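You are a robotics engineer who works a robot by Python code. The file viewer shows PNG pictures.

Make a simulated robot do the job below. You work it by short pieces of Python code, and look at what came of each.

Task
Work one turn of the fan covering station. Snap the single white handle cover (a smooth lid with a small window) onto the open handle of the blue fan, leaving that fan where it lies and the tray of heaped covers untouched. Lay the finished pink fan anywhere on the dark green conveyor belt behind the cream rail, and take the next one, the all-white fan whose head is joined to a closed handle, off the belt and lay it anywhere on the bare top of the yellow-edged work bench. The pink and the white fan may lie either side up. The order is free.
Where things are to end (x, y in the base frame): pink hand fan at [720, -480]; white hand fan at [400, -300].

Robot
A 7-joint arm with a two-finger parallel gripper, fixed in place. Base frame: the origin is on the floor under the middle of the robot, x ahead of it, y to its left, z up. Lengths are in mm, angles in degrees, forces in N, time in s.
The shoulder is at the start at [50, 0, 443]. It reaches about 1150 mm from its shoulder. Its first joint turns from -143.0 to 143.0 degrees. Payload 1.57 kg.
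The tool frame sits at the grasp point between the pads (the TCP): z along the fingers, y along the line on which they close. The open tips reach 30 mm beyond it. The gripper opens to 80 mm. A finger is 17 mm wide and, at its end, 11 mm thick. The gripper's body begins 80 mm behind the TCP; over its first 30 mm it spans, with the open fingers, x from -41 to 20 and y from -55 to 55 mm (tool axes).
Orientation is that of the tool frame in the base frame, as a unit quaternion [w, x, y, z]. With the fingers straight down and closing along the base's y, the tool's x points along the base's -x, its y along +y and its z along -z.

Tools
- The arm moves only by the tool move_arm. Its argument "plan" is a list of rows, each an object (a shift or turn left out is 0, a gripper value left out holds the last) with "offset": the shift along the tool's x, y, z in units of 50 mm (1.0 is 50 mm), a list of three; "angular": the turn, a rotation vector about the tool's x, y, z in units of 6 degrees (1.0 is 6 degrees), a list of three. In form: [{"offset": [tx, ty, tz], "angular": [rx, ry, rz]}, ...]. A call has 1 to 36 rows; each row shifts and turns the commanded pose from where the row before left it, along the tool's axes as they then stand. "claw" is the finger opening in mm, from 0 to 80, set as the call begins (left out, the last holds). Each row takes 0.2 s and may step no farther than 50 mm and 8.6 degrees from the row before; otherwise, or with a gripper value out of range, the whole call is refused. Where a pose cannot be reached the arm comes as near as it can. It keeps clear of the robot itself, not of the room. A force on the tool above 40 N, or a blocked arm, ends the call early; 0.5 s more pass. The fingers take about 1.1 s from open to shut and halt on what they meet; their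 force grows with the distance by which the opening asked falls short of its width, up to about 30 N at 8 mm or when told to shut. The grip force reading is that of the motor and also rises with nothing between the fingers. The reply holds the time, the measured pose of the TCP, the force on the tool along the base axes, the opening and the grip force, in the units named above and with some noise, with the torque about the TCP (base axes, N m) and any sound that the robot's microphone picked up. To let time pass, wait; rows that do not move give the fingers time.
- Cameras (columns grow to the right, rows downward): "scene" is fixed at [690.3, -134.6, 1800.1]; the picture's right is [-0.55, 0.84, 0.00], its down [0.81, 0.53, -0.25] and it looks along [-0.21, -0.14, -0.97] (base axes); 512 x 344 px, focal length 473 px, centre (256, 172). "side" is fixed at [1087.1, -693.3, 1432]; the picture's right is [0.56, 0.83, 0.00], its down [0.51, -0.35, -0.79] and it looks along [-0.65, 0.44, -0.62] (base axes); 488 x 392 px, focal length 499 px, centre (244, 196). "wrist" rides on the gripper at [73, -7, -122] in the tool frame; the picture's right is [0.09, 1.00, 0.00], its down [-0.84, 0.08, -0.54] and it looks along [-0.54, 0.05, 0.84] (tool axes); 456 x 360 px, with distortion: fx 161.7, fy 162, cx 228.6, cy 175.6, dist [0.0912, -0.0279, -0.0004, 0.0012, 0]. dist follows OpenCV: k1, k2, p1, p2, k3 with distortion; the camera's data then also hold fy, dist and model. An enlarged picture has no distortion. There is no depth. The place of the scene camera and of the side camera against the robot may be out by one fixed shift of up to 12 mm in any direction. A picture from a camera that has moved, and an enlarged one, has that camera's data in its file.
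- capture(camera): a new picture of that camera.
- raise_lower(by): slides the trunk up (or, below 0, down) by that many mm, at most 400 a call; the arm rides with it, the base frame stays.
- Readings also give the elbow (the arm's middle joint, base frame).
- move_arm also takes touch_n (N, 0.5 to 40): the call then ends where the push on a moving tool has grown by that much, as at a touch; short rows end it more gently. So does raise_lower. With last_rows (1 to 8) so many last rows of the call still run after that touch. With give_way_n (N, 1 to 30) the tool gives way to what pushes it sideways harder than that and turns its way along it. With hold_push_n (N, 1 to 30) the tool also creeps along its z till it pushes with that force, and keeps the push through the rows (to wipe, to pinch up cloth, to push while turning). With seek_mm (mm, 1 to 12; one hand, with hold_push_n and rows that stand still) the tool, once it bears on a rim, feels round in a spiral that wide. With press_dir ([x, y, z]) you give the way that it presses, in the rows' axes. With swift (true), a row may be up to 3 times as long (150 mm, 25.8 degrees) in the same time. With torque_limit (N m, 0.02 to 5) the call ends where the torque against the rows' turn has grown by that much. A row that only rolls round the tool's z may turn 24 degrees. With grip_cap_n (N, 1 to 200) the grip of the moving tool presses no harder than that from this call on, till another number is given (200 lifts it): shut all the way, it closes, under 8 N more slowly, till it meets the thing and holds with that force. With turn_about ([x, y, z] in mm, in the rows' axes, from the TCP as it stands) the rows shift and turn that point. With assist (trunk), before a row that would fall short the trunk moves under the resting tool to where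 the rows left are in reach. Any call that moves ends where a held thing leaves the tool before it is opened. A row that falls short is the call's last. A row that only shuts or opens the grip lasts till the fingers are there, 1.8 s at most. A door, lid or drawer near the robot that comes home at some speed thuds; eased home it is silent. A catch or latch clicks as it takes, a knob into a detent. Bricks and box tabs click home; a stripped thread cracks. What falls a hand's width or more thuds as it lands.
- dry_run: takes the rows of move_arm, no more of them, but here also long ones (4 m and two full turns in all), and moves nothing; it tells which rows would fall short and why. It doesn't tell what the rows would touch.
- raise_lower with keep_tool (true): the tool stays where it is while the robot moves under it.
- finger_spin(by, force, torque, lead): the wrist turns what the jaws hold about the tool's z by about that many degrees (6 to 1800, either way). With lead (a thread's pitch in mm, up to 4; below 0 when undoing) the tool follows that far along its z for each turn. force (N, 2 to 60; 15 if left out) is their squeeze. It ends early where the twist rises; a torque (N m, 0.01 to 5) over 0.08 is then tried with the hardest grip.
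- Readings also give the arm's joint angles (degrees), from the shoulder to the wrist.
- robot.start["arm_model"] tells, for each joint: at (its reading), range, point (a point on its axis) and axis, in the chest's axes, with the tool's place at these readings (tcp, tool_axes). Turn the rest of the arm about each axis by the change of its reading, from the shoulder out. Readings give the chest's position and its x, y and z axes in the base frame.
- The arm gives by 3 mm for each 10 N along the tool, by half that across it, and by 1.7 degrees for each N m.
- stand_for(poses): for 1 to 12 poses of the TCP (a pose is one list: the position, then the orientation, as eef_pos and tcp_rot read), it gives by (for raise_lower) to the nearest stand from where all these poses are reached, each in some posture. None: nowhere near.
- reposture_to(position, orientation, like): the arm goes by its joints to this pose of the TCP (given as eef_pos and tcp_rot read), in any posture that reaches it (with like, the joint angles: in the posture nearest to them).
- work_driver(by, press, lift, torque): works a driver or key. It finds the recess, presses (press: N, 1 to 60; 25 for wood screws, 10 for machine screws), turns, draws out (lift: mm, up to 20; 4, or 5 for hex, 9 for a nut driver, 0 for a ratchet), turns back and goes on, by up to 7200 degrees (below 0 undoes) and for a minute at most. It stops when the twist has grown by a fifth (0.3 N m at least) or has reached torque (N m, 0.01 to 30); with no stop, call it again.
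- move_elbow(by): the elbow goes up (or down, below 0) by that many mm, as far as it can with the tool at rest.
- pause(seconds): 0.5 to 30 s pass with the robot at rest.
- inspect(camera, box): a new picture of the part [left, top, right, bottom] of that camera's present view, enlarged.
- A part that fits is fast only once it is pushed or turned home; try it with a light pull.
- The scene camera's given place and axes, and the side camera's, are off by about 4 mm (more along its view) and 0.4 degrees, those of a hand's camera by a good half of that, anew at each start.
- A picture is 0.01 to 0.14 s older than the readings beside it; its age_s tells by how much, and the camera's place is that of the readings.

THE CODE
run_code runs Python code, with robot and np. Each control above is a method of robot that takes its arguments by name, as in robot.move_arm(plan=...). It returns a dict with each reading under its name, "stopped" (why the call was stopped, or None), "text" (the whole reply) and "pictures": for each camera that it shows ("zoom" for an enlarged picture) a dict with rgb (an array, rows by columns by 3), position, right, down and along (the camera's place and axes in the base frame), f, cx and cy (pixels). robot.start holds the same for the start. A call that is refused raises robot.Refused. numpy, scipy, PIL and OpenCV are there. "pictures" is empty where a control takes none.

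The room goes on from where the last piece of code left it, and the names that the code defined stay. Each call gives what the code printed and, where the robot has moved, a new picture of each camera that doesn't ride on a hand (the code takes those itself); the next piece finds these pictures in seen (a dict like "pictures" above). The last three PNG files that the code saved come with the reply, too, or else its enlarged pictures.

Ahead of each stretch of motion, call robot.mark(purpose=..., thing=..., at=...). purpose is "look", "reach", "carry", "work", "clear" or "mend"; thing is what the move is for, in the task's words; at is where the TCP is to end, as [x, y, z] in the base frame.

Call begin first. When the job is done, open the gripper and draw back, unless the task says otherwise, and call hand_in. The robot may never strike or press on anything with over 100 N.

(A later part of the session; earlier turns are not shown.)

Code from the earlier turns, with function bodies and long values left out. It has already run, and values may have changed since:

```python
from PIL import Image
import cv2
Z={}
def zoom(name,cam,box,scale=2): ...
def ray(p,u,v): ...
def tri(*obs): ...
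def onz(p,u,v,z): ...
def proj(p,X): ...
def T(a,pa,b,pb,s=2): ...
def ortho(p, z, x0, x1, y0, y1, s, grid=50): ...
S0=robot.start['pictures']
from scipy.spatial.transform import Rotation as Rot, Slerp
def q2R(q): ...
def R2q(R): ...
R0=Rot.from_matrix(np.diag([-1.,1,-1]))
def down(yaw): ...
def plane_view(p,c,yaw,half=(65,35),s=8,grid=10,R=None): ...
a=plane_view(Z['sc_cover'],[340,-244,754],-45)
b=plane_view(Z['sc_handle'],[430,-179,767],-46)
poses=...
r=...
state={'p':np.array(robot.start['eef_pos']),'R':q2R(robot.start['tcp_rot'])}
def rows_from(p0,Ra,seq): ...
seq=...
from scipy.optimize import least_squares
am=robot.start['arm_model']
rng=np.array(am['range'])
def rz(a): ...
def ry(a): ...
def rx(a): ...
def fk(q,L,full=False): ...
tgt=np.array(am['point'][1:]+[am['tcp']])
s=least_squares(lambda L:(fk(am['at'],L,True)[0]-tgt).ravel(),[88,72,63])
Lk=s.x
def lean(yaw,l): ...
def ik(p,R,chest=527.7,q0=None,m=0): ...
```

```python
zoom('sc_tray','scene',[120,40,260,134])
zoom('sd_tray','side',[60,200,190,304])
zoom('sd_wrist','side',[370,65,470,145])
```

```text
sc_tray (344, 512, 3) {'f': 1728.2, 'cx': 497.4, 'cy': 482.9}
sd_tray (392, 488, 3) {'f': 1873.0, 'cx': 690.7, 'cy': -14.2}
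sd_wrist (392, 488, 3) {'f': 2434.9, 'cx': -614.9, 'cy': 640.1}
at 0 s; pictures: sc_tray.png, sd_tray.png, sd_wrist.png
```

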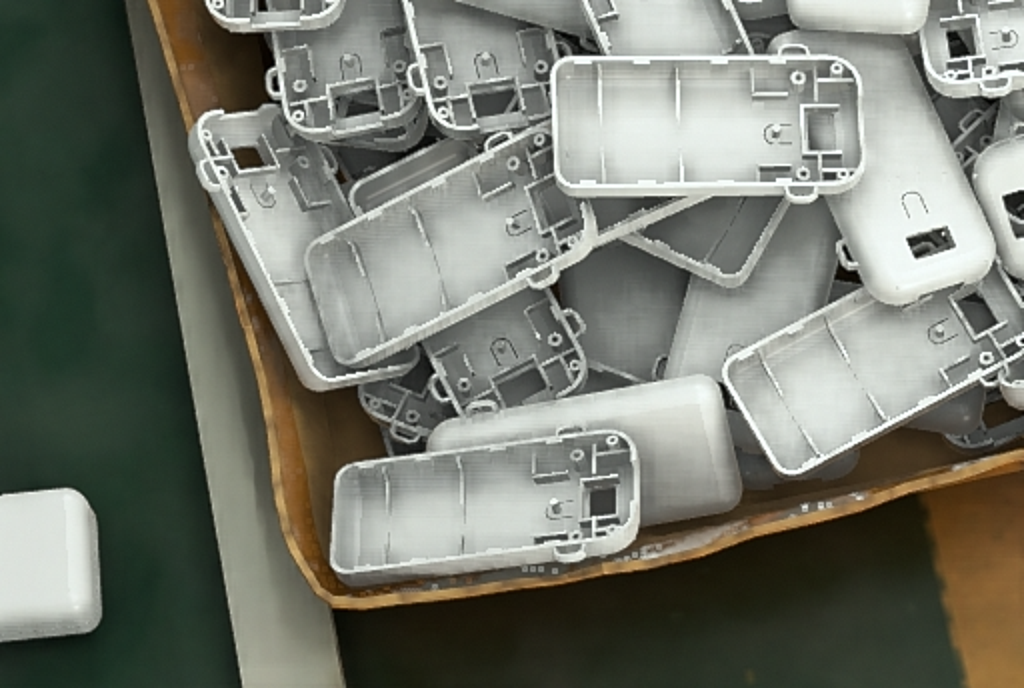

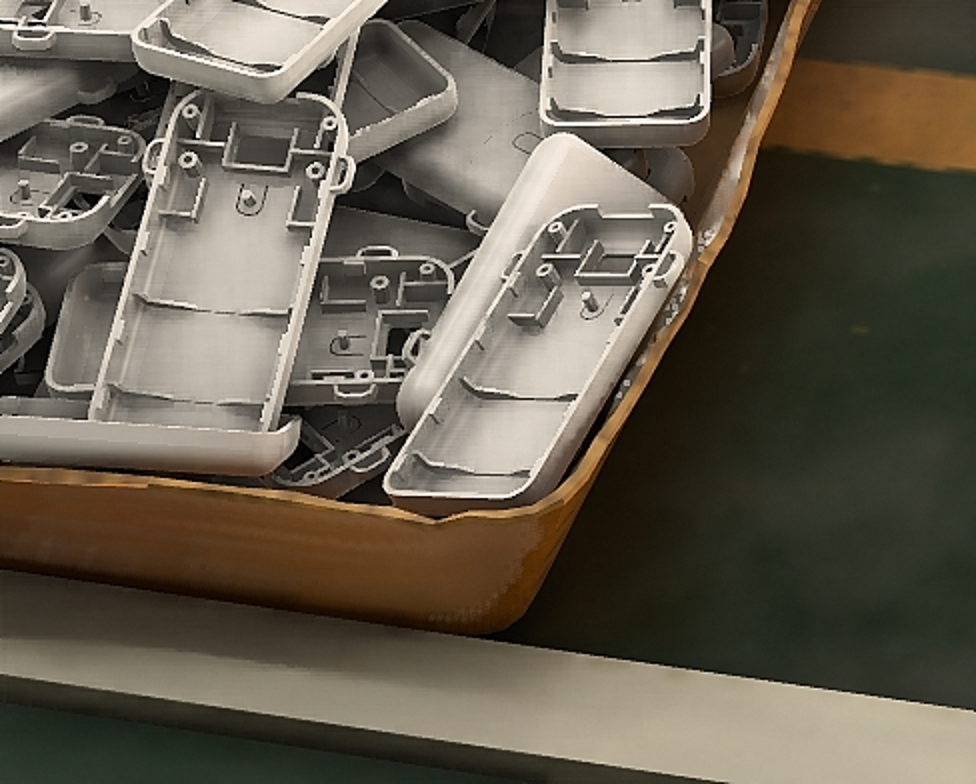

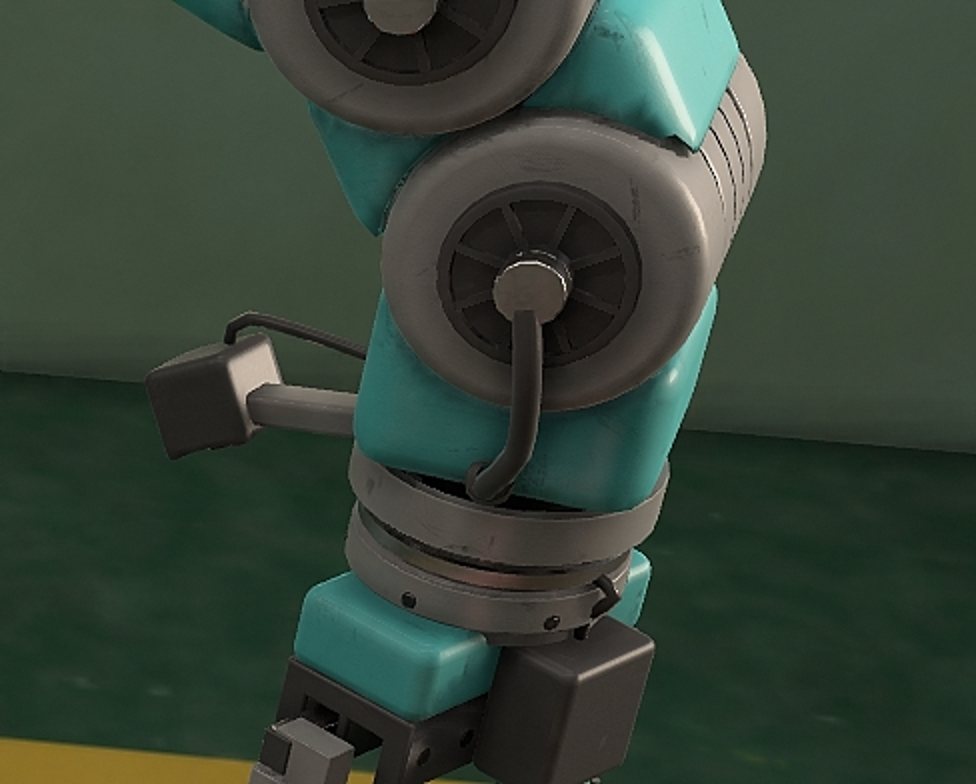

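```python
for n,pa,pb in [('boss1',(613,440),(555,229)),('boss2',(577,455),(544,270)),('pin',(555,506),(587,296)),('rimcorner',(335,603),(555,503)),('rimdip',(288,537),(440,521)),('covcorner',(337,470),(387,492)),('covcorner2',(337,568),(525,492)),('b3',(542,255),(316,170)),('b4',(513,163),(188,159))]:
    print(n,*T('sc_tray',pa,'sd_tray',pb))
zoom('sc_under','scene',[192,42,244,77])
zoom('sd_blue','side',[232,180,296,250])
zoom('sc_blue','scene',[238,160,334,222])
```

```text
boss1 [ 394.71 -469.19  801.21] [1.84 1.84]
boss2 [ 404.06 -476.76  798.31] [1.91 1.91]
pin [ 421.97 -472.45  800.77] [2.52 2.52]
rimcorner [ 485.82 -509.39  804.79] [2.56 2.56]
rimdip [ 476.51 -533.73  805.33] [2.3 2.3]
covcorner [ 448.21 -537.9   793.48] [1.27 1.27]
covcorner2 [ 477.17 -514.43  804.63] [1.13 1.13]
b3 [ 361.98 -515.93  820.4 ] [1.42 1.42]
b4 [ 341.69 -540.93  821.68] [1.42 1.42]
sc_under (344, 512, 3) {'f': 4644.6, 'cx': 629.5, 'cy': 1277.7}
sd_blue (392, 488, 3) {'f': 2794.1, 'cx': 132.0, 'cy': 89.6}
sc_blue (344, 512, 3) {'f': 2520.4, 'cx': 96.0, 'cy': 70.7}
at 0 s; pictures: sc_under.png, sd_blue.png, sc_blue.png
```

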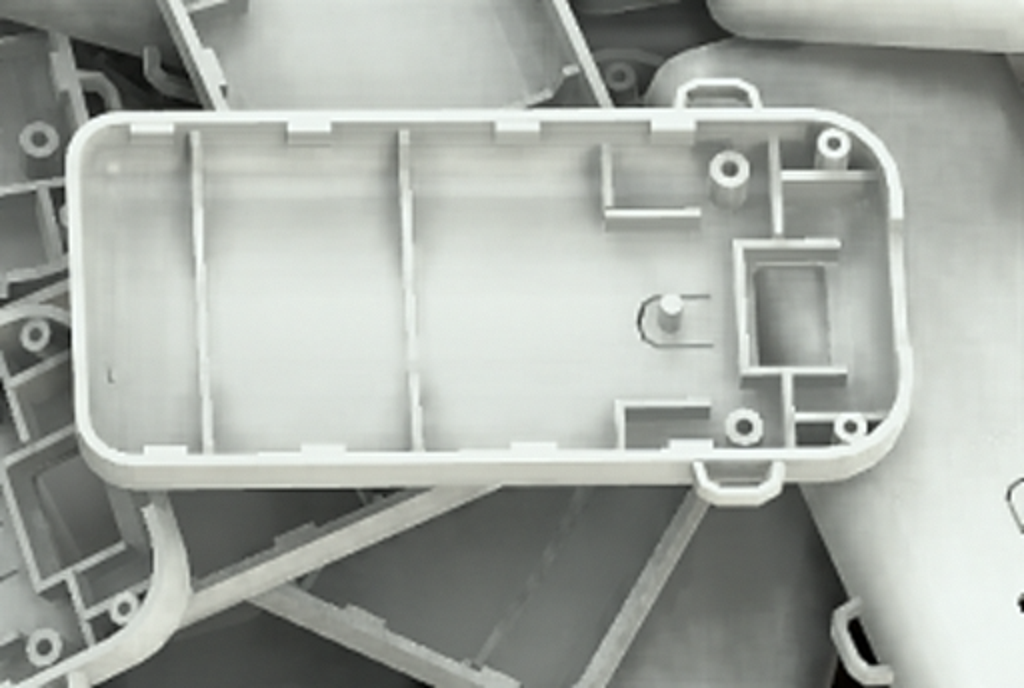

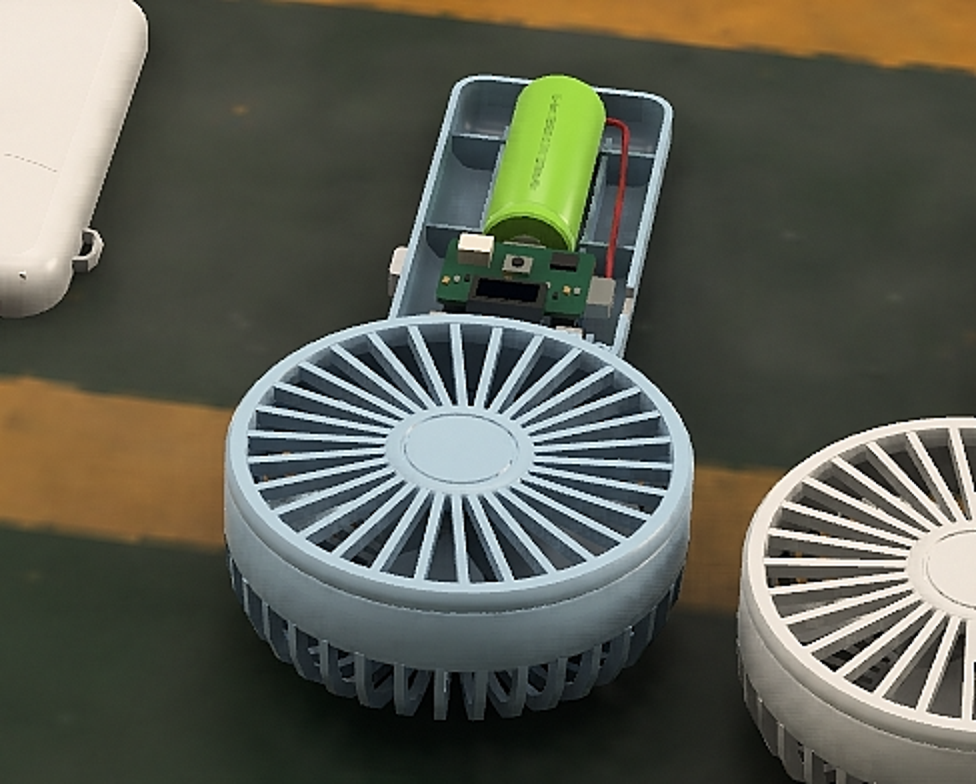

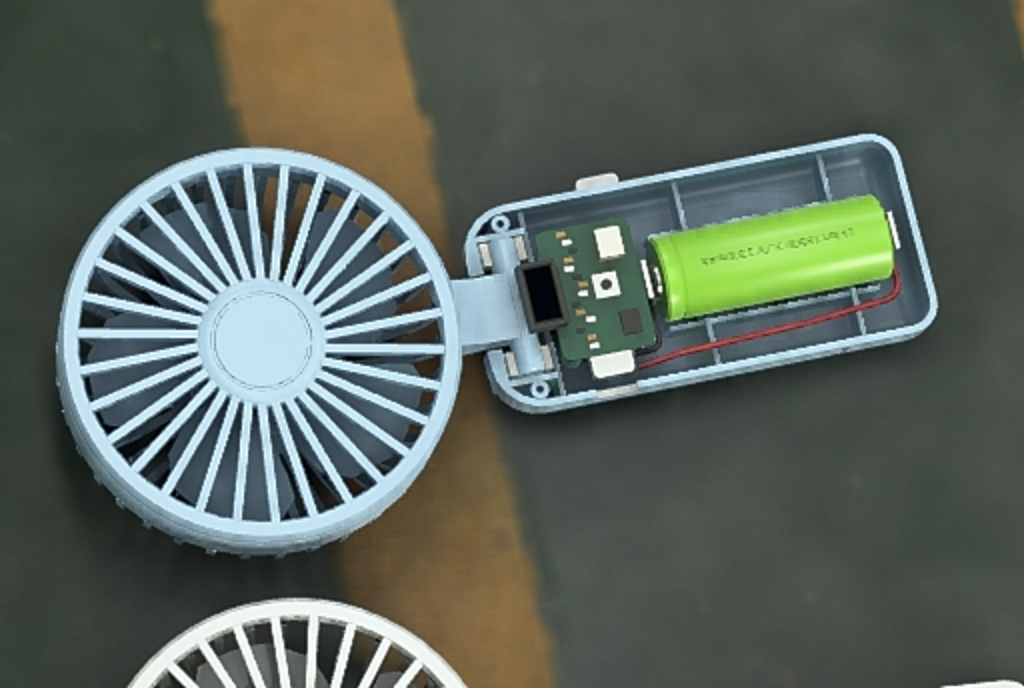

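```python
from scipy.interpolate import CubicSpline, PchipInterpolator
last={}
def upd(r):
    last.clear();last.update(r)
    state['p']=np.array(r['eef_pos'],float);state['R']=q2R(r['tcp_rot'])
    return r
upd(robot.start)
def path(wps,step=36,astep=6,nmin=2,ease=True,p0=None,Ra=None):
    p0=state['p'] if p0 is None else np.array(p0,float);Ra=state['R'] if Ra is None else Ra
    P=np.array([p0]+[w[0] for w in wps],float);Rs=Rot.concatenate([Ra]+[w[1] for w in wps])
    d=np.array([max(np.linalg.norm(P[i+1]-P[i])/step,np.degrees((Rs[i].inv()*Rs[i+1]).magnitude())/astep,1e-3) for i in range(len(P)-1)])
    t=np.r_[0,np.cumsum(d)];f=PchipInterpolator(t,P);sl=Slerp(t,Rs)
    n=max(nmin,int(np.ceil(t[-1]+(1.4 if ease else 0))))
    w=np.ones(n)
    if ease and n>=3:
        w[0]=0.5;w[-1]=0.4
        if n>=5:w[1]=0.9;w[-2]=0.8
    s=np.minimum(np.cumsum(w)/w.sum()*t[-1],t[-1])
    return [(f(x),sl(x)) for x in s]
def go(wps,step=36,astep=6,nmin=2,ease=True,hold=0,check=True,**kw):
    rows=rows_from(state['p'],state['R'],path(wps,step,astep,nmin,ease))+[{'offset':[0,0,0]}]*hold
    if check:
        t=robot.dry_run(plan=rows)['text']
        if 'would fall short' in t and 'none' not in t.lower().split('would fall short')[1][:10]:
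            print('NOT RUN:',t);return None
    r=upd(robot.move_arm(plan=rows,**kw));print(len(rows),'rows',r['stopped']);print(r['text']);return r
robot.mark(purpose='reach',thing='white handle cover',at=[339,-231,782])
r=upd(robot.raise_lower(by=45));print(r['text'])
wps=[([462,150,815],down(-7)),([396,-62,845],down(-31))]
print(robot.dry_run(plan=rows_from(state['p'],state['R'],path(wps)))['text'])
r=go(wps,claw=64)
```

```text
clock: 1.1
eef_pos: [484.8, 219.1, 782.4]
tcp_rot: [0.0, -0.001, 1.0, -0.001]
contact_force: [0.2, 0.7, 0.1]
wrist_torque: [0.0, 0.03, -0.01]
width: 79.9
grasp_force: 0.0
joint angles: [-31.3, 5.9, 2.7, 15.2, -5.3, 33.8, 28.6]
elbow: [275.3, 103.5, 1055.7]
trunk travel left (down, up): [-208.0, 2.0]
chest position: [-0.0, -0.3, 570.9]
chest axes: [[1.0, 0.0, -0.0013], [0.0, 1.0, -0.0019], [0.0013, 0.0019, 1.0]]
every row is in reach
10 rows None
clock: 3.5
eef_pos: [394.7, -62.4, 844.6]
tcp_rot: [-0.004, 0.268, 0.963, 0.003]
contact_force: [0.2, 0.4, -0.1]
wrist_torque: [0.03, -0.01, 0.02]
width: 63.8
grasp_force: 0.0
joint angles: [-8.3, -1.3, 9.5, 18.3, -19.8, 36.6, 33.8]
elbow: [155.4, -77.3, 1096.2]
joints allow a turn about the tool's z of: [180.0, -220.0]
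trunk travel left (down, up): [-208.0, 2.0]
chest position: [1.2, 0.0, 571.8]
chest axes: [[1.0, 0.0, -0.0004], [0.0, 1.0, -0.0004], [0.0004, 0.0004, 1.0]]
at 3 s; pictures: scene, side
```

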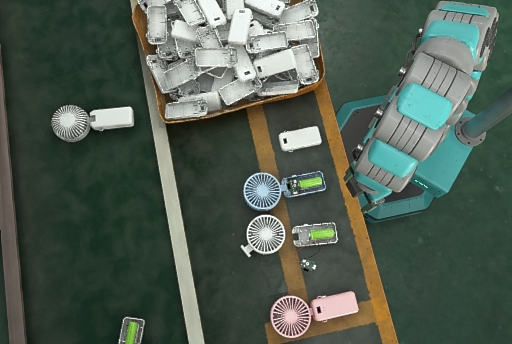

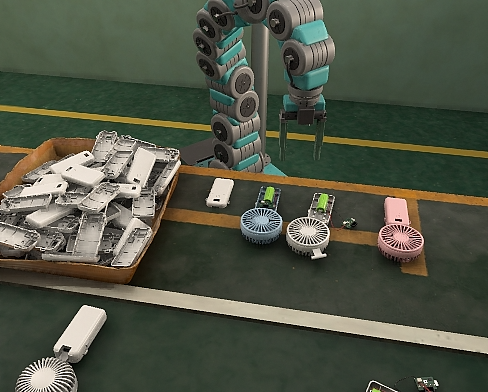

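```python
POSE={}
_zoom=zoom
def zoom(name,cam,box,scale=2):
    p=_zoom(name,cam,[float(b) for b in box],scale);POSE[name]=(state['p'].copy(),state['R'],last['width']);return p
def cap(name,cam='wrist',scale=2):
    p=robot.capture(camera=cam)['pictures'][cam];Z[name]=p;POSE[name]=(state['p'].copy(),state['R'],last['width'])
    if scale:
        im=Image.fromarray(p['rgb']);im.resize((im.width*scale,im.height*scale),Image.BICUBIC).save(name+'.png')
    return p
p=cap('wA')
print(state['R'].inv().apply(p['position']-state['p']),[np.round(state['R'].inv().apply(p[k]),4).tolist() for k in('right','down','along')])
zoom('sd_gripA','side',[262,100,342,164])
```

```text
[  74.4    -8.6  -121.54] [[0.0917, 0.9957, -0.0024], [-0.8357, 0.0756, -0.5439], [-0.5415, 0.0519, 0.8392]]
sd_gripA (392, 488, 3) {'f': 3043.6, 'cx': -109.8, 'cy': 586.4}
at 3 s; pictures: wA.png, sd_gripA.png
```

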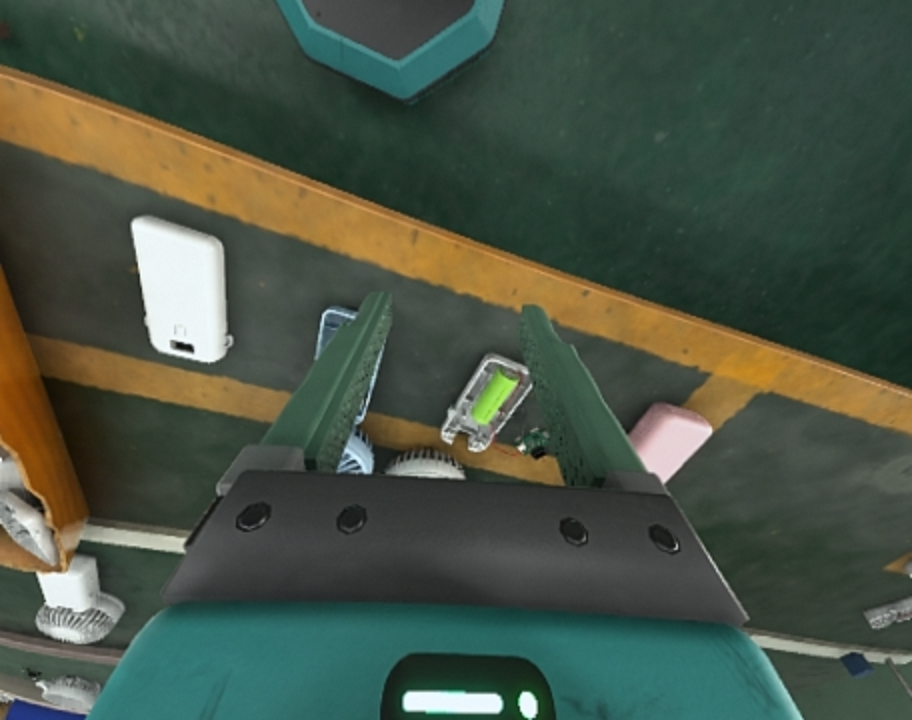

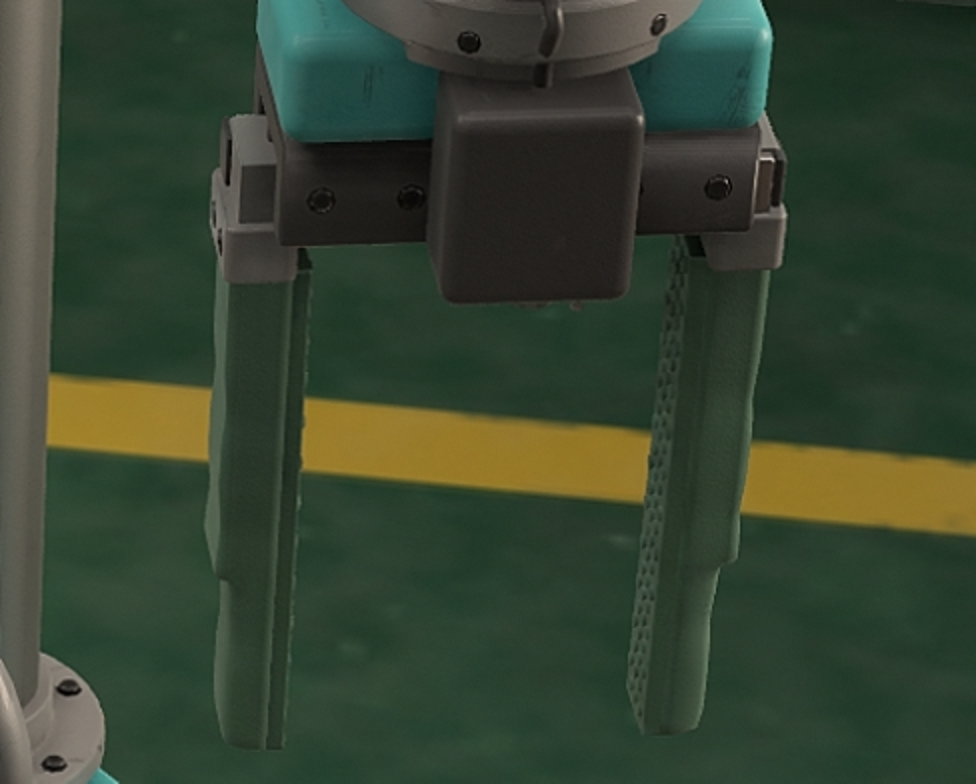

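```python
for i in range(4):
    r=robot.capture(camera='wrist');p=r['pictures']['wrist'];print(p['position'],np.round(p['along'],4).tolist(),[k for k in r.keys()])
zoom('wA_cover','wrist',[35,100,149,190])
zoom('wA_mid','wrist',[145,140,285,250])
zoom('wA_tray','wrist',[0,235,114,325])
def tooltip(name,x,s):
    p,R,w=POSE[name];return p+R.apply([x,s*w/2,30])
for s in(-1,1):
    for x in(-8.5,8.5): print(s,x,2*proj(Z['sd_gripA'],tooltip('sd_gripA',x,s)))
```

```text
[327.3 -32.3 966.8] [0.4853, -0.2286, -0.844] ['stopped', 'text', 'taken', 'pictures']
[327.3 -32.3 966.8] [0.4853, -0.2286, -0.844] ['stopped', 'text', 'taken', 'pictures']
[327.3 -32.3 966.8] [0.4853, -0.2286, -0.844] ['stopped', 'text', 'taken', 'pictures']
[327.3 -32.3 966.8] [0.4853, -0.2286, -0.844] ['stopped', 'text', 'taken', 'pictures']
wA_cover (360, 456, 3) {'f': 667.5, 'cx': 761.7, 'cy': 301.3}
wA_mid (360, 456, 3) {'f': 536.0, 'cx': 271.3, 'cy': 117.4}
wA_tray (360, 456, 3) {'f': 657.8, 'cx': 893.8, 'cy': -224.6}
-1 -8.5 [328.53 727.82]
-1 8.5 [316.82 675.29]
1 -8.5 [677.86 715.73]
1 8.5 [662.03 663.47]
at 3 s; pictures: wA_cover.png, wA_mid.png, wA_tray.png
```

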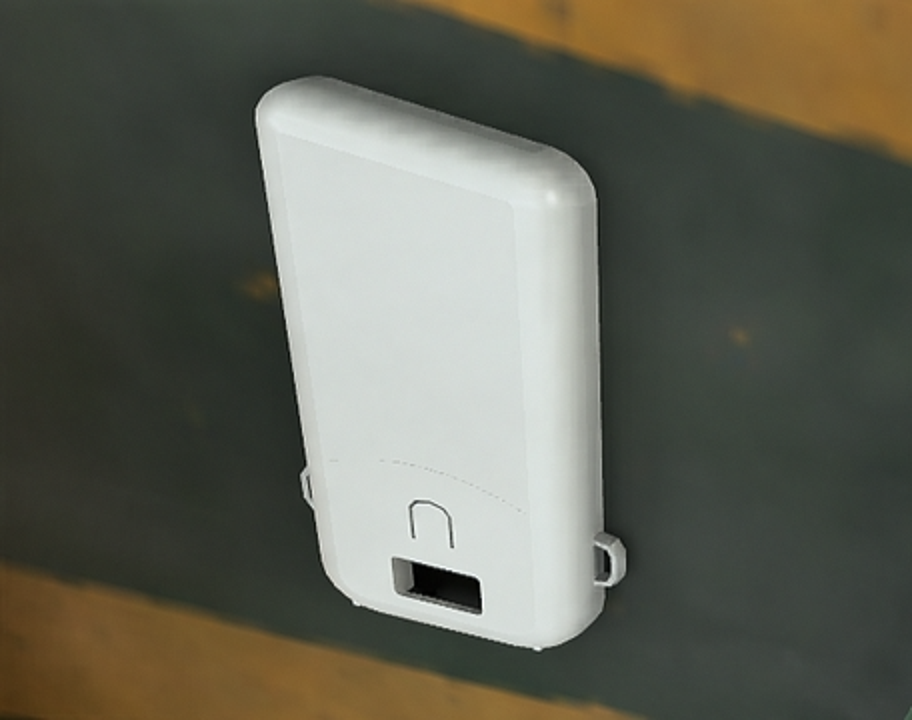

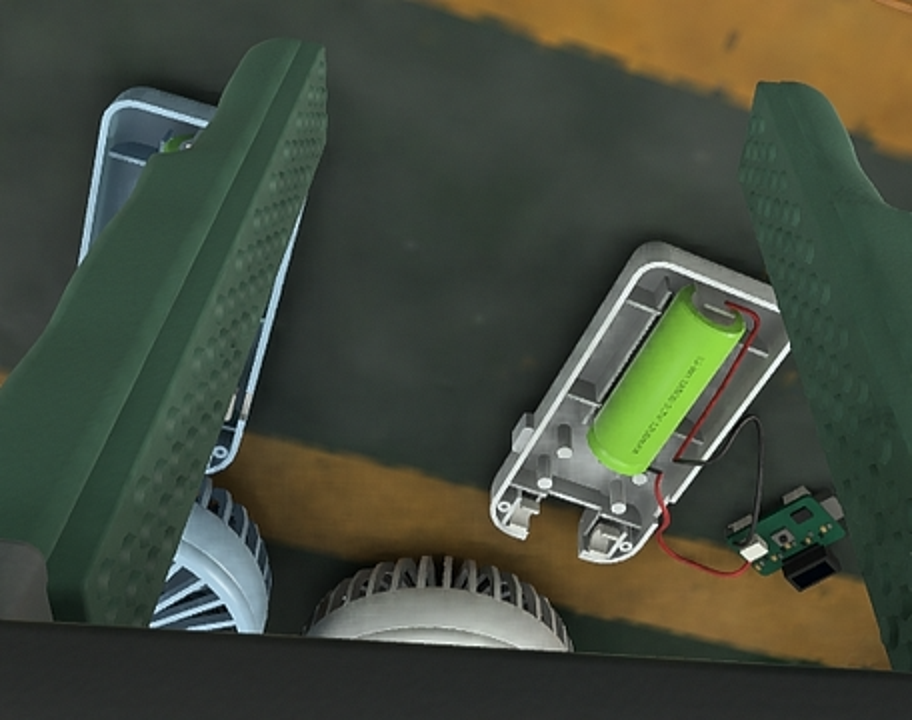

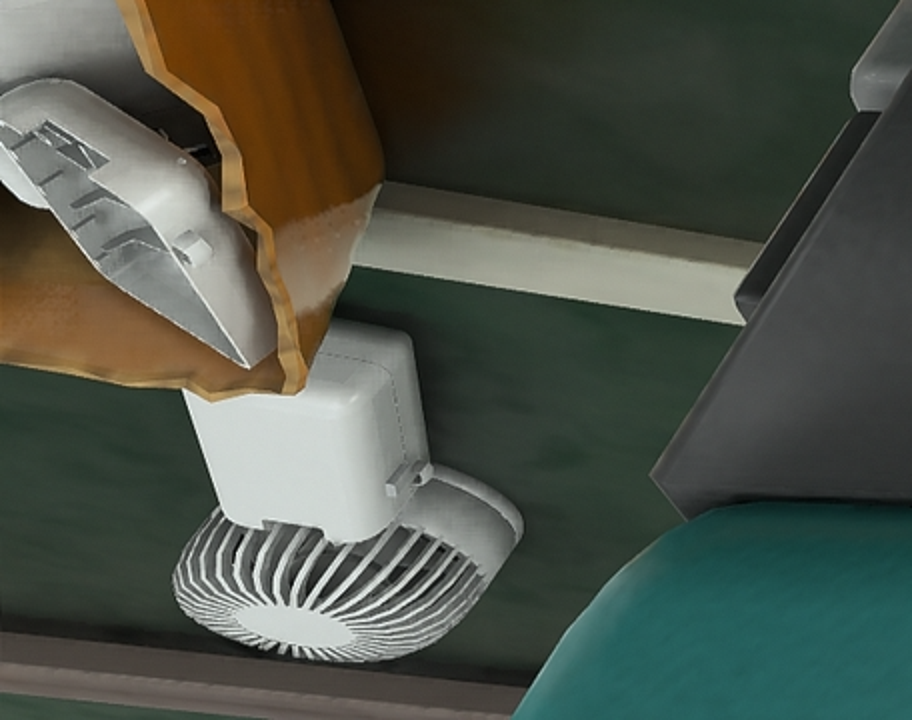

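```python
pts={'win1':((219,348),(352,567),(396,594)),'win2':((277,336),(369,519),(392,556)),'win3':((300,433),(492,533),(481,578)),'win4':((242,445),(480,580),(483,616)),'Utip':((388,366),(452,452),(431,501)),'spot1':((515,150),(255,362),(260,289)),'spot2':((762,631),(914,349),(739,337))}
for n,(a,b,c) in pts.items():
    X,_=T('sc_cover',a,'sd_cover',b)
    print(n,X,[ (onz(Z['wA_cover'],c[0]/2,c[1]/2,X[2]+dz)-X) for dz in(-4,0,4)])
X,_=T('sc_white',(261,328),'sd_white',(317,668));print(X,[ (onz(Z['wA_tray'],297/2,625/2,X[2]+dz)-X) for dz in(-4,0,4)])
```

```text
win1 [ 361.03 -275.33  761.87] [array([-6.23,  1.56, -4.  ]), array([-6.76,  6.18,  0.  ]), array([-7.28, 10.81,  4.  ])]
win2 [ 355.41 -269.62  762.35] [array([-6.65,  2.54, -4.  ]), array([-7.06,  7.04,  0.  ]), array([-7.47, 11.55,  4.  ])]
win3 [ 365.36 -259.72  762.44] [array([-6.3 ,  3.26, -4.  ]), array([-6.91,  7.56,  0.  ]), array([-7.52, 11.87,  4.  ])]
win4 [ 371.21 -265.23  762.27] [array([-6.06,  2.25, -4.  ]), array([-6.78,  6.67,  0.  ]), array([-7.51, 11.1 ,  4.  ])]
Utip [ 350.32 -255.12  761.89] [array([-6.38,  3.06, -4.  ]), array([-6.7 ,  7.27,  0.  ]), array([-7.02, 11.48,  4.  ])]
spot1 [ 310.92 -258.    750.97] [array([-7.32,  2.16, -4.  ]), array([-6.89,  6.22,  0.  ]), array([-6.46, 10.29,  4.  ])]
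spot2 [ 351.17 -193.65  750.5 ] [array([-5.78,  3.65, -4.  ]), array([-6.11,  6.51,  0.  ]), array([-6.44,  9.38,  4.  ])]
[ 600.83 -703.48  793.18] [array([-11.61,   5.34,  -4.  ]), array([-17.51,  20.34,   0.  ]), array([-23.41,  35.33,   4.  ])]
at 3 s; pictures: none, as the robot has not moved
```

```python
robot.mark(purpose='reach',thing='white handle cover',at=[333,-237,782])
r=go([([333,-237,822],down(-45))])
p=cap('wB')
print(state['R'].inv().apply(p['position']-state['p']),[np.round(state['R'].inv().apply(p[k]),4).tolist() for k in('right','down','along')])
zoom('sd_gripB','side',[185,120,285,212])
```

```text
7 rows None
clock: 5.3
eef_pos: [330.9, -237.5, 821.6]
tcp_rot: [0.006, 0.383, 0.924, -0.001]
contact_force: [-0.1, 0.8, 0.3]
wrist_torque: [-0.02, -0.02, -0.02]
width: 63.8
grasp_force: 0.1
joint angles: [7.7, -2.4, 17.0, 18.4, -36.7, 36.7, 27.4]
elbow: [102.0, -163.1, 1068.5]
joints allow a turn about the tool's z of: [200.0, -200.0]
trunk travel left (down, up): [-208.0, 2.0]
chest position: [1.0, -0.3, 571.3]
chest axes: [[1.0, 0.0, 0.0], [0.0, 1.0, 0.0002], [0.0, -0.0002, 1.0]]
[  70.96   -6.21 -122.27] [[0.0918, 0.9958, 0.0019], [-0.8374, 0.0781, -0.541], [-0.5389, 0.048, 0.841]]
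sd_gripB (392, 488, 3) {'f': 2126.0, 'cx': 282.3, 'cy': 323.8}
at 5 s; pictures: scene, side, wB.png, sd_gripB.png
```

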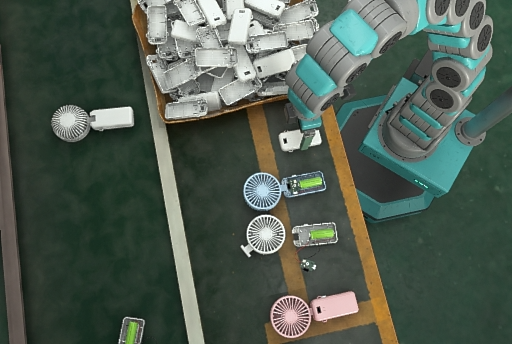

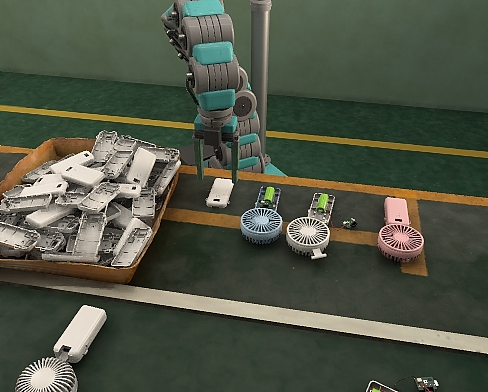

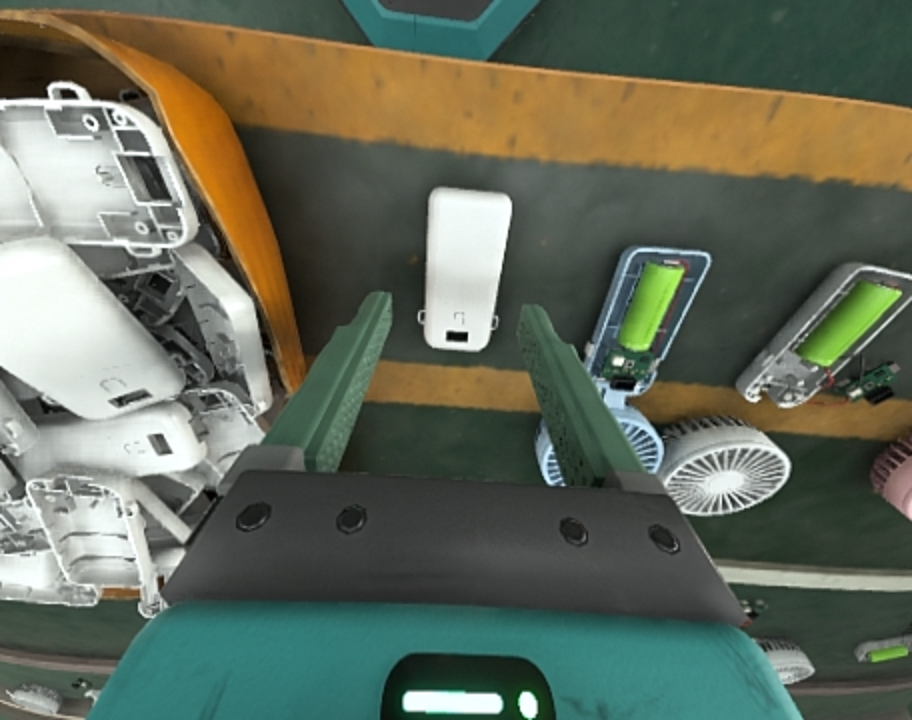

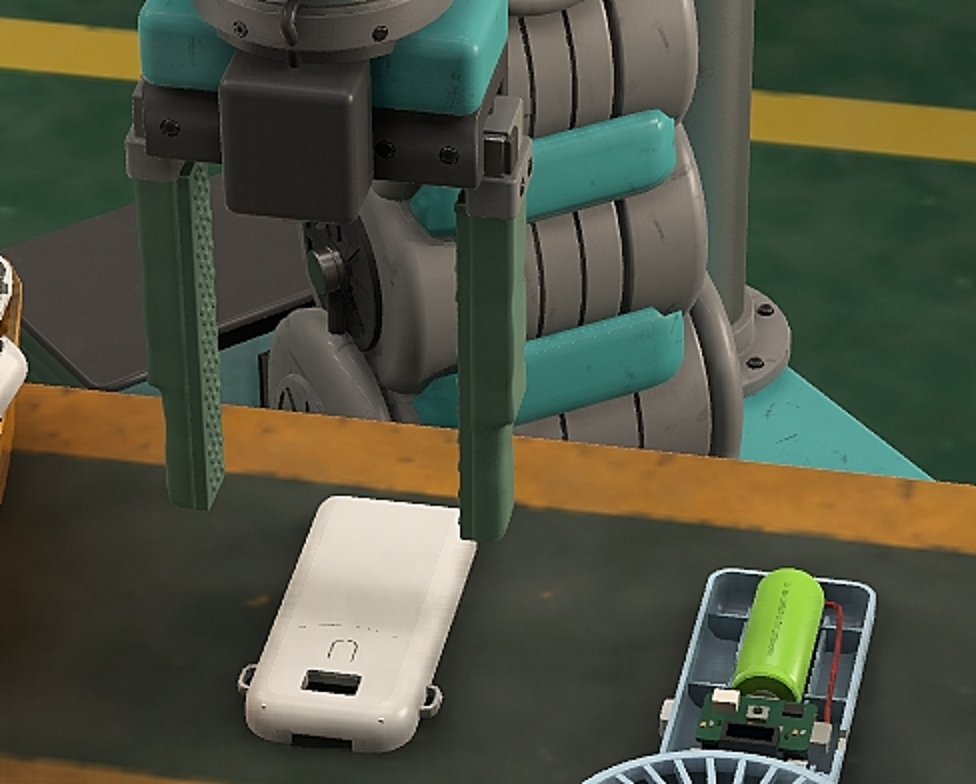

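```python
zoom('wB_cover','wrist',[172,88,292,183])
zoom('wB_handle','wrist',[268,115,382,205])
zoom('sc_gripB','scene',[265,100,345,154])
```

```text
wB_cover (360, 456, 3) {'f': 621.9, 'cx': 215.5, 'cy': 329.9}
wB_handle (360, 456, 3) {'f': 656.8, 'cx': -144.9, 'cy': 241.2}
sc_gripB (344, 512, 3) {'f': 3010.4, 'cx': -56.1, 'cy': 458.7}
at 5 s; pictures: wB_cover.png, wB_handle.png, sc_gripB.png
```

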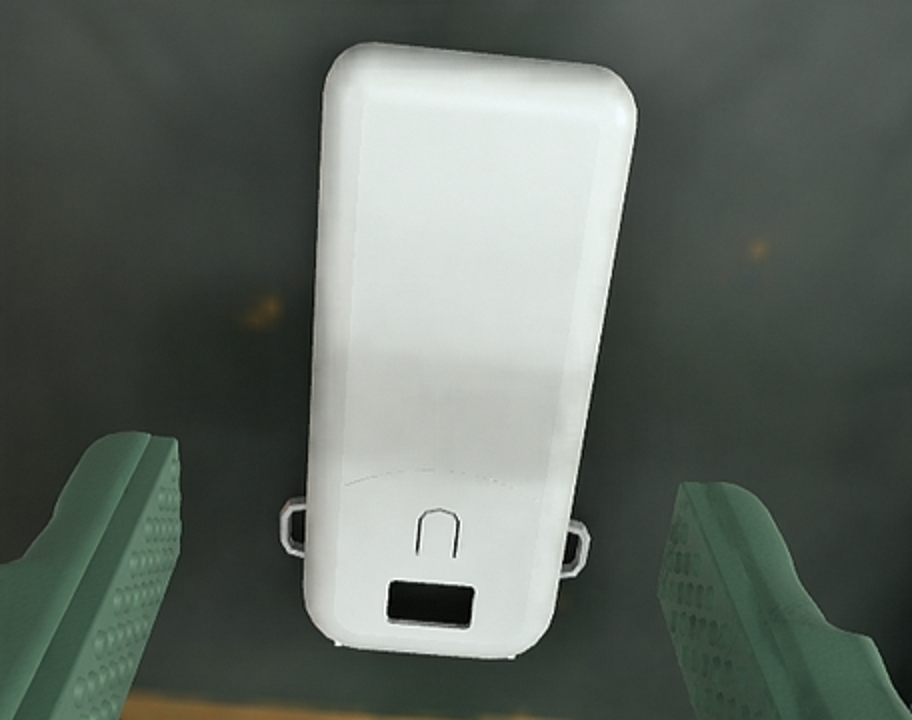

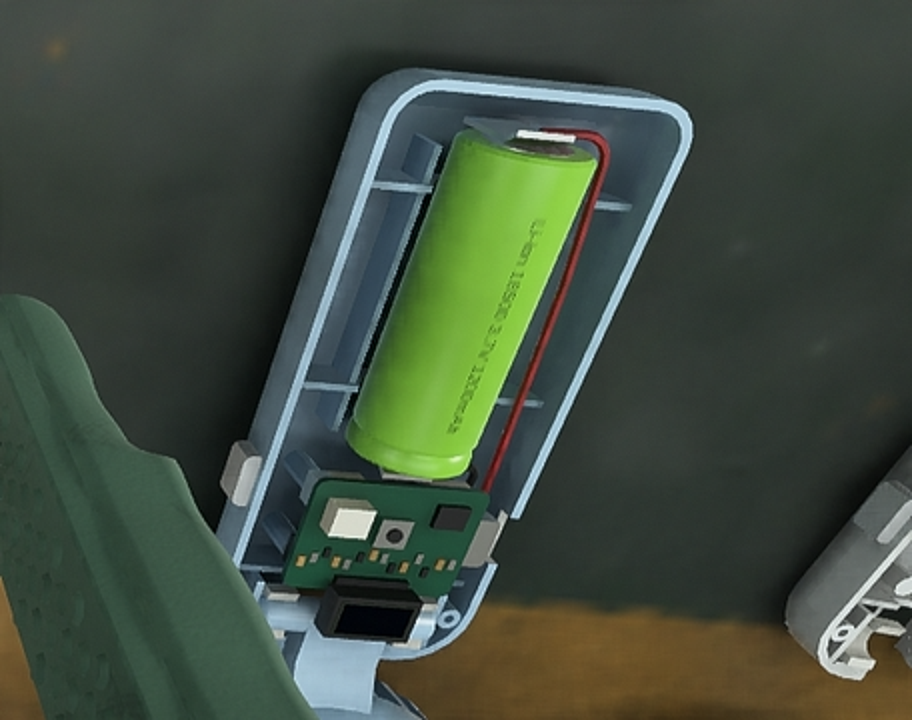

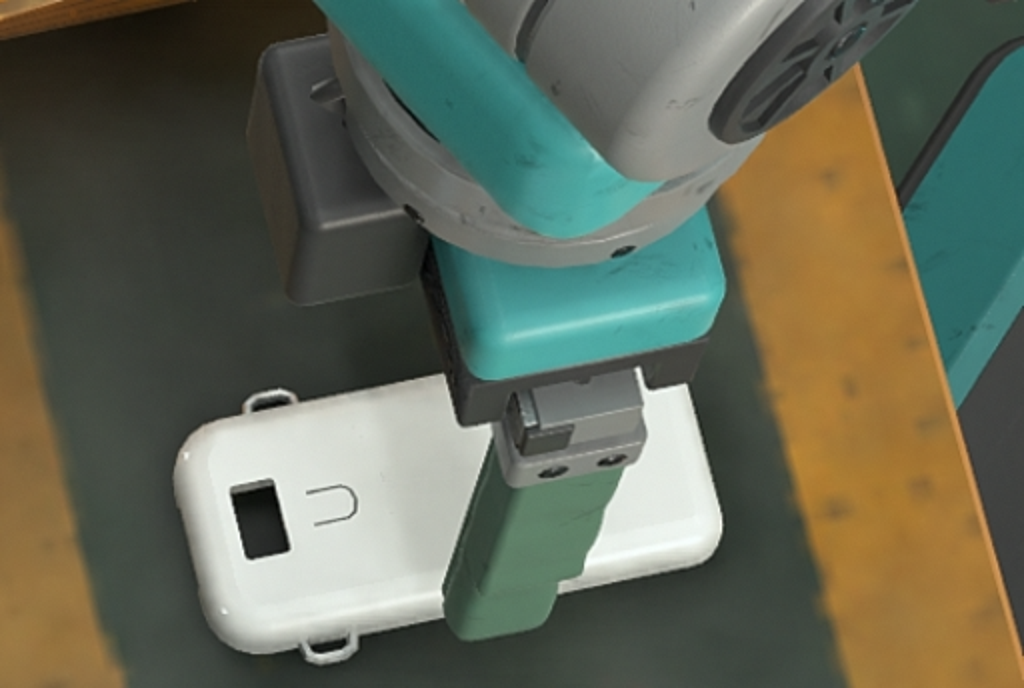

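```python
OBS=[]  # (picture, point, u, v) in doubled pixels
def add(pic,**kw):
    for k,(u,v) in kw.items(): OBS.append((pic,k,u/2,v/2))
add('sc_cover',win1=(219,348),win2=(277,336),win3=(300,433),win4=(242,445),Utip=(388,366),Ua=(321,355),Ub=(332,399),spot1=(515,150),spot2=(762,631))
add('sd_cover',win1=(352,567),win2=(369,519),win3=(492,533),win4=(480,580),Utip=(452,452),Ua=(414,495),Ub=(469,501),spot1=(255,362),spot2=(914,349))
add('wA_cover',win1=(396,594),win2=(392,556),win3=(481,578),win4=(483,616),Utip=(431,501),Ua=(413,538),Ub=(452,548),spot1=(260,289),spot2=(739,337))
add('wB_cover',win1=(386,621),win2=(389,578),win3=(476,586),win4=(470,629),Utip=(440,509),Ua=(417,555),Ub=(455,558),spot1=(263,312),spot2=(759,250),fLp=(178,438),fRp=(680,482))
add('sc_handle',button=(356,368),chip=(396,426),wbox=(361,298),disp=(254,382),bossR=(249,535),cont=(816,281))
add('sd_handle',button=(461,456),chip=(544,452),wbox=(389,421),disp=(445,508),bossR=(609,607))
add('wB_handle',button=(395,535),chip=(453,517),wbox=(353,523),disp=(373,621),bossR=(449,618),cont=(546,136))
add('wA_mid',bossR=(220,453),fLp=(324,44),fRp=(757,82))
add('sd_gripB',fLm=(209,510),fLp=(224,473),fRm=(461,539),T1=(169,127),T3=(385,148),T4=(449,155))
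add('sd_gripA',fLm=(284,750),fRm=(643,736),fRp=(627,685),T1=(320,200),T2=(411,197),T4=(718,187))
add('sd_grip0',fRm=(560,587),fRp=(505,553),fLm=(322,704),T1=(491,265),T2=(541,245))
add('wr_grip0',fLp=(239,181),fRp=(657,217))
add('sc_white',whub=(261,328),wn1=(544,277),wn2=(548,342))
add('sd_white',whub=(317,668),wn1=(484,392),wn2=(556,410))
add('wA_tray',whub=(297,625),wn1=(262,518),wn2=(322,528))
STOP={'sd_grip0':'0','sc_grip0':'0','wr_grip0':'0','sd_gripA':'A','wA_cover':'A','wA_mid':'A','wA_tray':'A','sd_gripB':'B','wB_cover':'B','wB_handle':'B','sc_gripB':'B'}
def camR(p): return Rot.from_matrix(np.stack([p['right'],p['down'],p['along']],1))
STOPS={'0':(np.array(robot.start['eef_pos']),q2R(robot.start['tcp_rot']),79.9,Z['wr_grip0']),'A':POSE['wA']+(Z['wA'],),'B':POSE['wB']+(Z['wB'],)}
def kind(n): return 'sc' if n.startswith('sc') else 'sd' if n.startswith('sd') else 'w'
def BA(verbose=True):
    sk=list(STOPS)
    he_p=np.mean([STOPS[s][1].inv().apply(STOPS[s][3]['position']-STOPS[s][0]) for s in sk],0)
    he_R=Rot.concatenate([STOPS[s][1].inv()*camR(STOPS[s][3]) for s in sk]).mean()
    names=sorted({o[1] for o in OBS if o[1][0]!='f'})
    X0=[]
    for n in names:
        if n[0]=='T': X0.append({'T1':[-18,-33,-90],'T2':[-18,-18,-90],'T3':[-18,18,-90],'T4':[-18,33,-90]}.get(n,[0,0,20]))
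        else: X0.append(tri(*[(Z[o[0]],o[2],o[3]) for o in OBS if o[1]==n])[0])
    X0=np.array(X0,float);ns=len(sk)
    rv=lambda v:Rot.from_rotvec(np.radians(v))
    def unpack(x):
        sh=x[:3];C={}
        for i,(k,c) in enumerate((('sc','scene'),('sd','side'))):
            d=x[3+6*i:9+6*i];C[k]=(S0[c]['position']+sh+d[:3],rv(d[3:])*camR(S0[c]))
        he=(he_p+x[15:18],rv(x[18:21])*he_R);fg=x[21:24];Tl={}
        for i,s in enumerate(sk):
            d=x[24+6*i:30+6*i];Tl[s]=(STOPS[s][0]+d[:3],rv(d[3:])*STOPS[s][1])
            C['w'+s]=(Tl[s][0]+Tl[s][1].apply(he[0]),Tl[s][1]*he[1])
        return C,he,fg,Tl,dict(zip(names,X0+x[24+6*ns:].reshape(-1,3)))
    def res(x):
        C,he,fg,Tl,X=unpack(x);out=[]
        CM={k:(v[0],v[1].as_matrix()) for k,v in C.items()};TM={k:(v[0],v[1].as_matrix()) for k,v in Tl.items()}
        for pic,n,u,v in OBS:
            k=kind(pic);c=CM[k if k!='w' else 'w'+STOP[pic]];sig=0.6
            if n[0]=='f':
                s=STOP[pic];P=TM[s][0]+TM[s][1]@[(8.5+fg[0])*(1 if n[2]=='p' else -1),(STOPS[s][2]/2+fg[1])*(1 if n[1]=='R' else -1),30+fg[2]];sig=1.0
            elif n[0]=='T': s=STOP[pic];P=TM[s][0]+TM[s][1]@X[n]
            else: P=X[n]
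            if n.startswith('spot'):sig=1.5
            d=(P-c[0])@c[1];p=Z[pic]
            out+=[(p['cx']+p['f']*d[0]/d[2]-u)/sig,(p['cy']+p['f']*d[1]/d[2]-v)/sig]
        pr=[x[:3]/7,x[3:6]/3,x[6:9]/.3,x[9:12]/3,x[12:15]/.3,x[15:18]/2,x[18:21]/.25,fg/[.7,1,.5]]
        for i,s in enumerate(sk):
            d=x[24+6*i:30+6*i];pr+=[d[:3]/.7,d[3:]/.15]
            pr+=[(Tl[s][0]+Tl[s][1].apply(he_p)-STOPS[s][3]['position'])/1.0,np.degrees((Tl[s][1]*he_R*camR(STOPS[s][3]).inv()).as_rotvec())/.15]
        pr.append(x[24+6*ns:]/100)
        if all(t in X for t in('T1','T4','T2','T3')): pr+=[(X['T1']-X['T4']*[1,-1,1])/.1,(X['T2']-X['T3']*[1,-1,1])/.1]
        return np.concatenate([out]+pr)
    s=least_squares(res,np.zeros(24+6*ns+3*len(names)),loss='soft_l1',f_scale=2)
    C,he,fg,Tl,X=unpack(s.x)
    if verbose:
        print('cost',s.cost,'shift',s.x[:3],'sc',s.x[3:9],'sd',s.x[9:15],'he',s.x[15:21],he[0],'fg',fg)
        for i,k in enumerate(sk): print('stop',k,s.x[24+6*i:30+6*i])
        e=s.fun[:2*len(OBS)].reshape(-1,2)
        for o,ee in zip(OBS,e):
            if np.abs(ee).max()>2: print('  big',o[:2],ee)
    return C,he,fg,Tl,X
C,he,fg,Tl,X=BA()
for k,v in X.items():print(k,v)
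def cal(name):
    k=kind(name);c=C[k if k!='w' else 'w'+STOP[name]];p=dict(Z[name]);M=c[1].as_matrix()
    p.update(position=c[0],right=M[:,0],down=M[:,1],along=M[:,2]);return p
```

```text
cost 36.900224815959746 shift [-0.58  2.7   0.4 ] sc [-1.35  1.12 -1.48  0.13  0.26 -0.26] sd [ 1.23 -0.62  1.56  0.18  0.02 -0.22] he [ 0.74  1.04  1.18  0.03  0.12 -0.08] [  73.59   -6.13 -119.98] fg [-0.17  0.87 -0.06]
stop 0 [-0.29  0.03 -0.53 -0.02  0.    0.01]
stop A [-0.55  0.35 -0.09  0.06 -0.11  0.02]
stop B [ 0.8  -0.58  0.67  0.03  0.07 -0.04]
  big ('sd_cover', 'Utip') [4.   1.08]
T1 [-18.85 -33.77 -88.99]
T2 [-19.29 -18.48 -89.18]
T3 [-19.28  18.48 -89.19]
T4 [-18.86  33.75 -88.97]
Ua [ 348.47 -254.    760.61]
Ub [ 352.92 -249.51  760.62]
Utip [ 344.51 -245.79  760.32]
bossR [ 464.   -183.53  767.74]
button [ 437.99 -183.59  771.24]
chip [ 441.56 -175.06  770.27]
cont [ 393.5  -139.03  764.59]
disp [ 448.02 -193.54  775.36]
spot1 [ 304.95 -248.77  749.73]
spot2 [ 345.9  -184.31  749.6 ]
wbox [ 430.12 -187.74  772.8 ]
whub [ 592.25 -698.79  785.44]
win1 [ 355.14 -266.32  760.34]
win2 [ 349.25 -260.43  760.46]
win3 [ 359.37 -250.41  760.51]
win4 [ 365.37 -256.15  760.6 ]
wn1 [ 547.48 -656.51  778.58]
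wn2 [ 559.29 -646.56  778.63]
at 5 s; pictures: none, as the robot has not moved
```

```python
from scipy.ndimage import map_coordinates, gaussian_filter1d
def poseR(yaw,pitch,roll): return rz(yaw)@ry(-pitch)@rx(roll)   # pitch>0: head end up
def rrect(L,W,r1,r2,n=12):
    pts=[]
    for cx,cy,r,a0 in[(L/2-r2,W/2-r2,r2,0),(-L/2+r1,W/2-r1,r1,90),(-L/2+r1,-W/2+r1,r1,180),(L/2-r2,-W/2+r2,r2,270)]:
        a=np.radians(np.linspace(a0,a0+90,n));pts.append(np.stack([cx+r*np.cos(a),cy+r*np.sin(a),0*a],1))
    return np.vstack(pts)
def draw(name,polys,out,scale=2,p=None):
    p=p or cal(name);im=np.array(Image.fromarray(p['rgb']).resize((p['rgb'].shape[1]*scale,p['rgb'].shape[0]*scale),Image.BICUBIC))
    for P,col in polys:
        uv=(proj(p,P)*scale-0.5)*16
        cv2.polylines(im,[np.round(uv).astype(np.int32)],True,col,1,cv2.LINE_AA,4)
    Image.fromarray(im).save(out);return im
ims=[]
Hc=np.array([425.0,-167.5,765.5]);HR=poseR(-45.7,3.5,0)
for n in('sc_handle','sd_handle','wB_handle'):
    ims.append(plane_view(cal(n),Hc,0,half=(58,27),R=HR))
Image.fromarray(np.vstack(ims)).save('pv.png')
ims=[]
Cc=np.array([333.4,-234.3,749.7]);CR=poseR(-45.2,0,0)
for n in('sc_cover','sd_cover','wB_cover'):
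    ims.append(plane_view(cal(n),Cc,0,half=(58,29),R=CR))
Image.fromarray(np.vstack(ims)).save('pv2.png')
```

```text
at 5 s; pictures: pv.png, pv2.png
```

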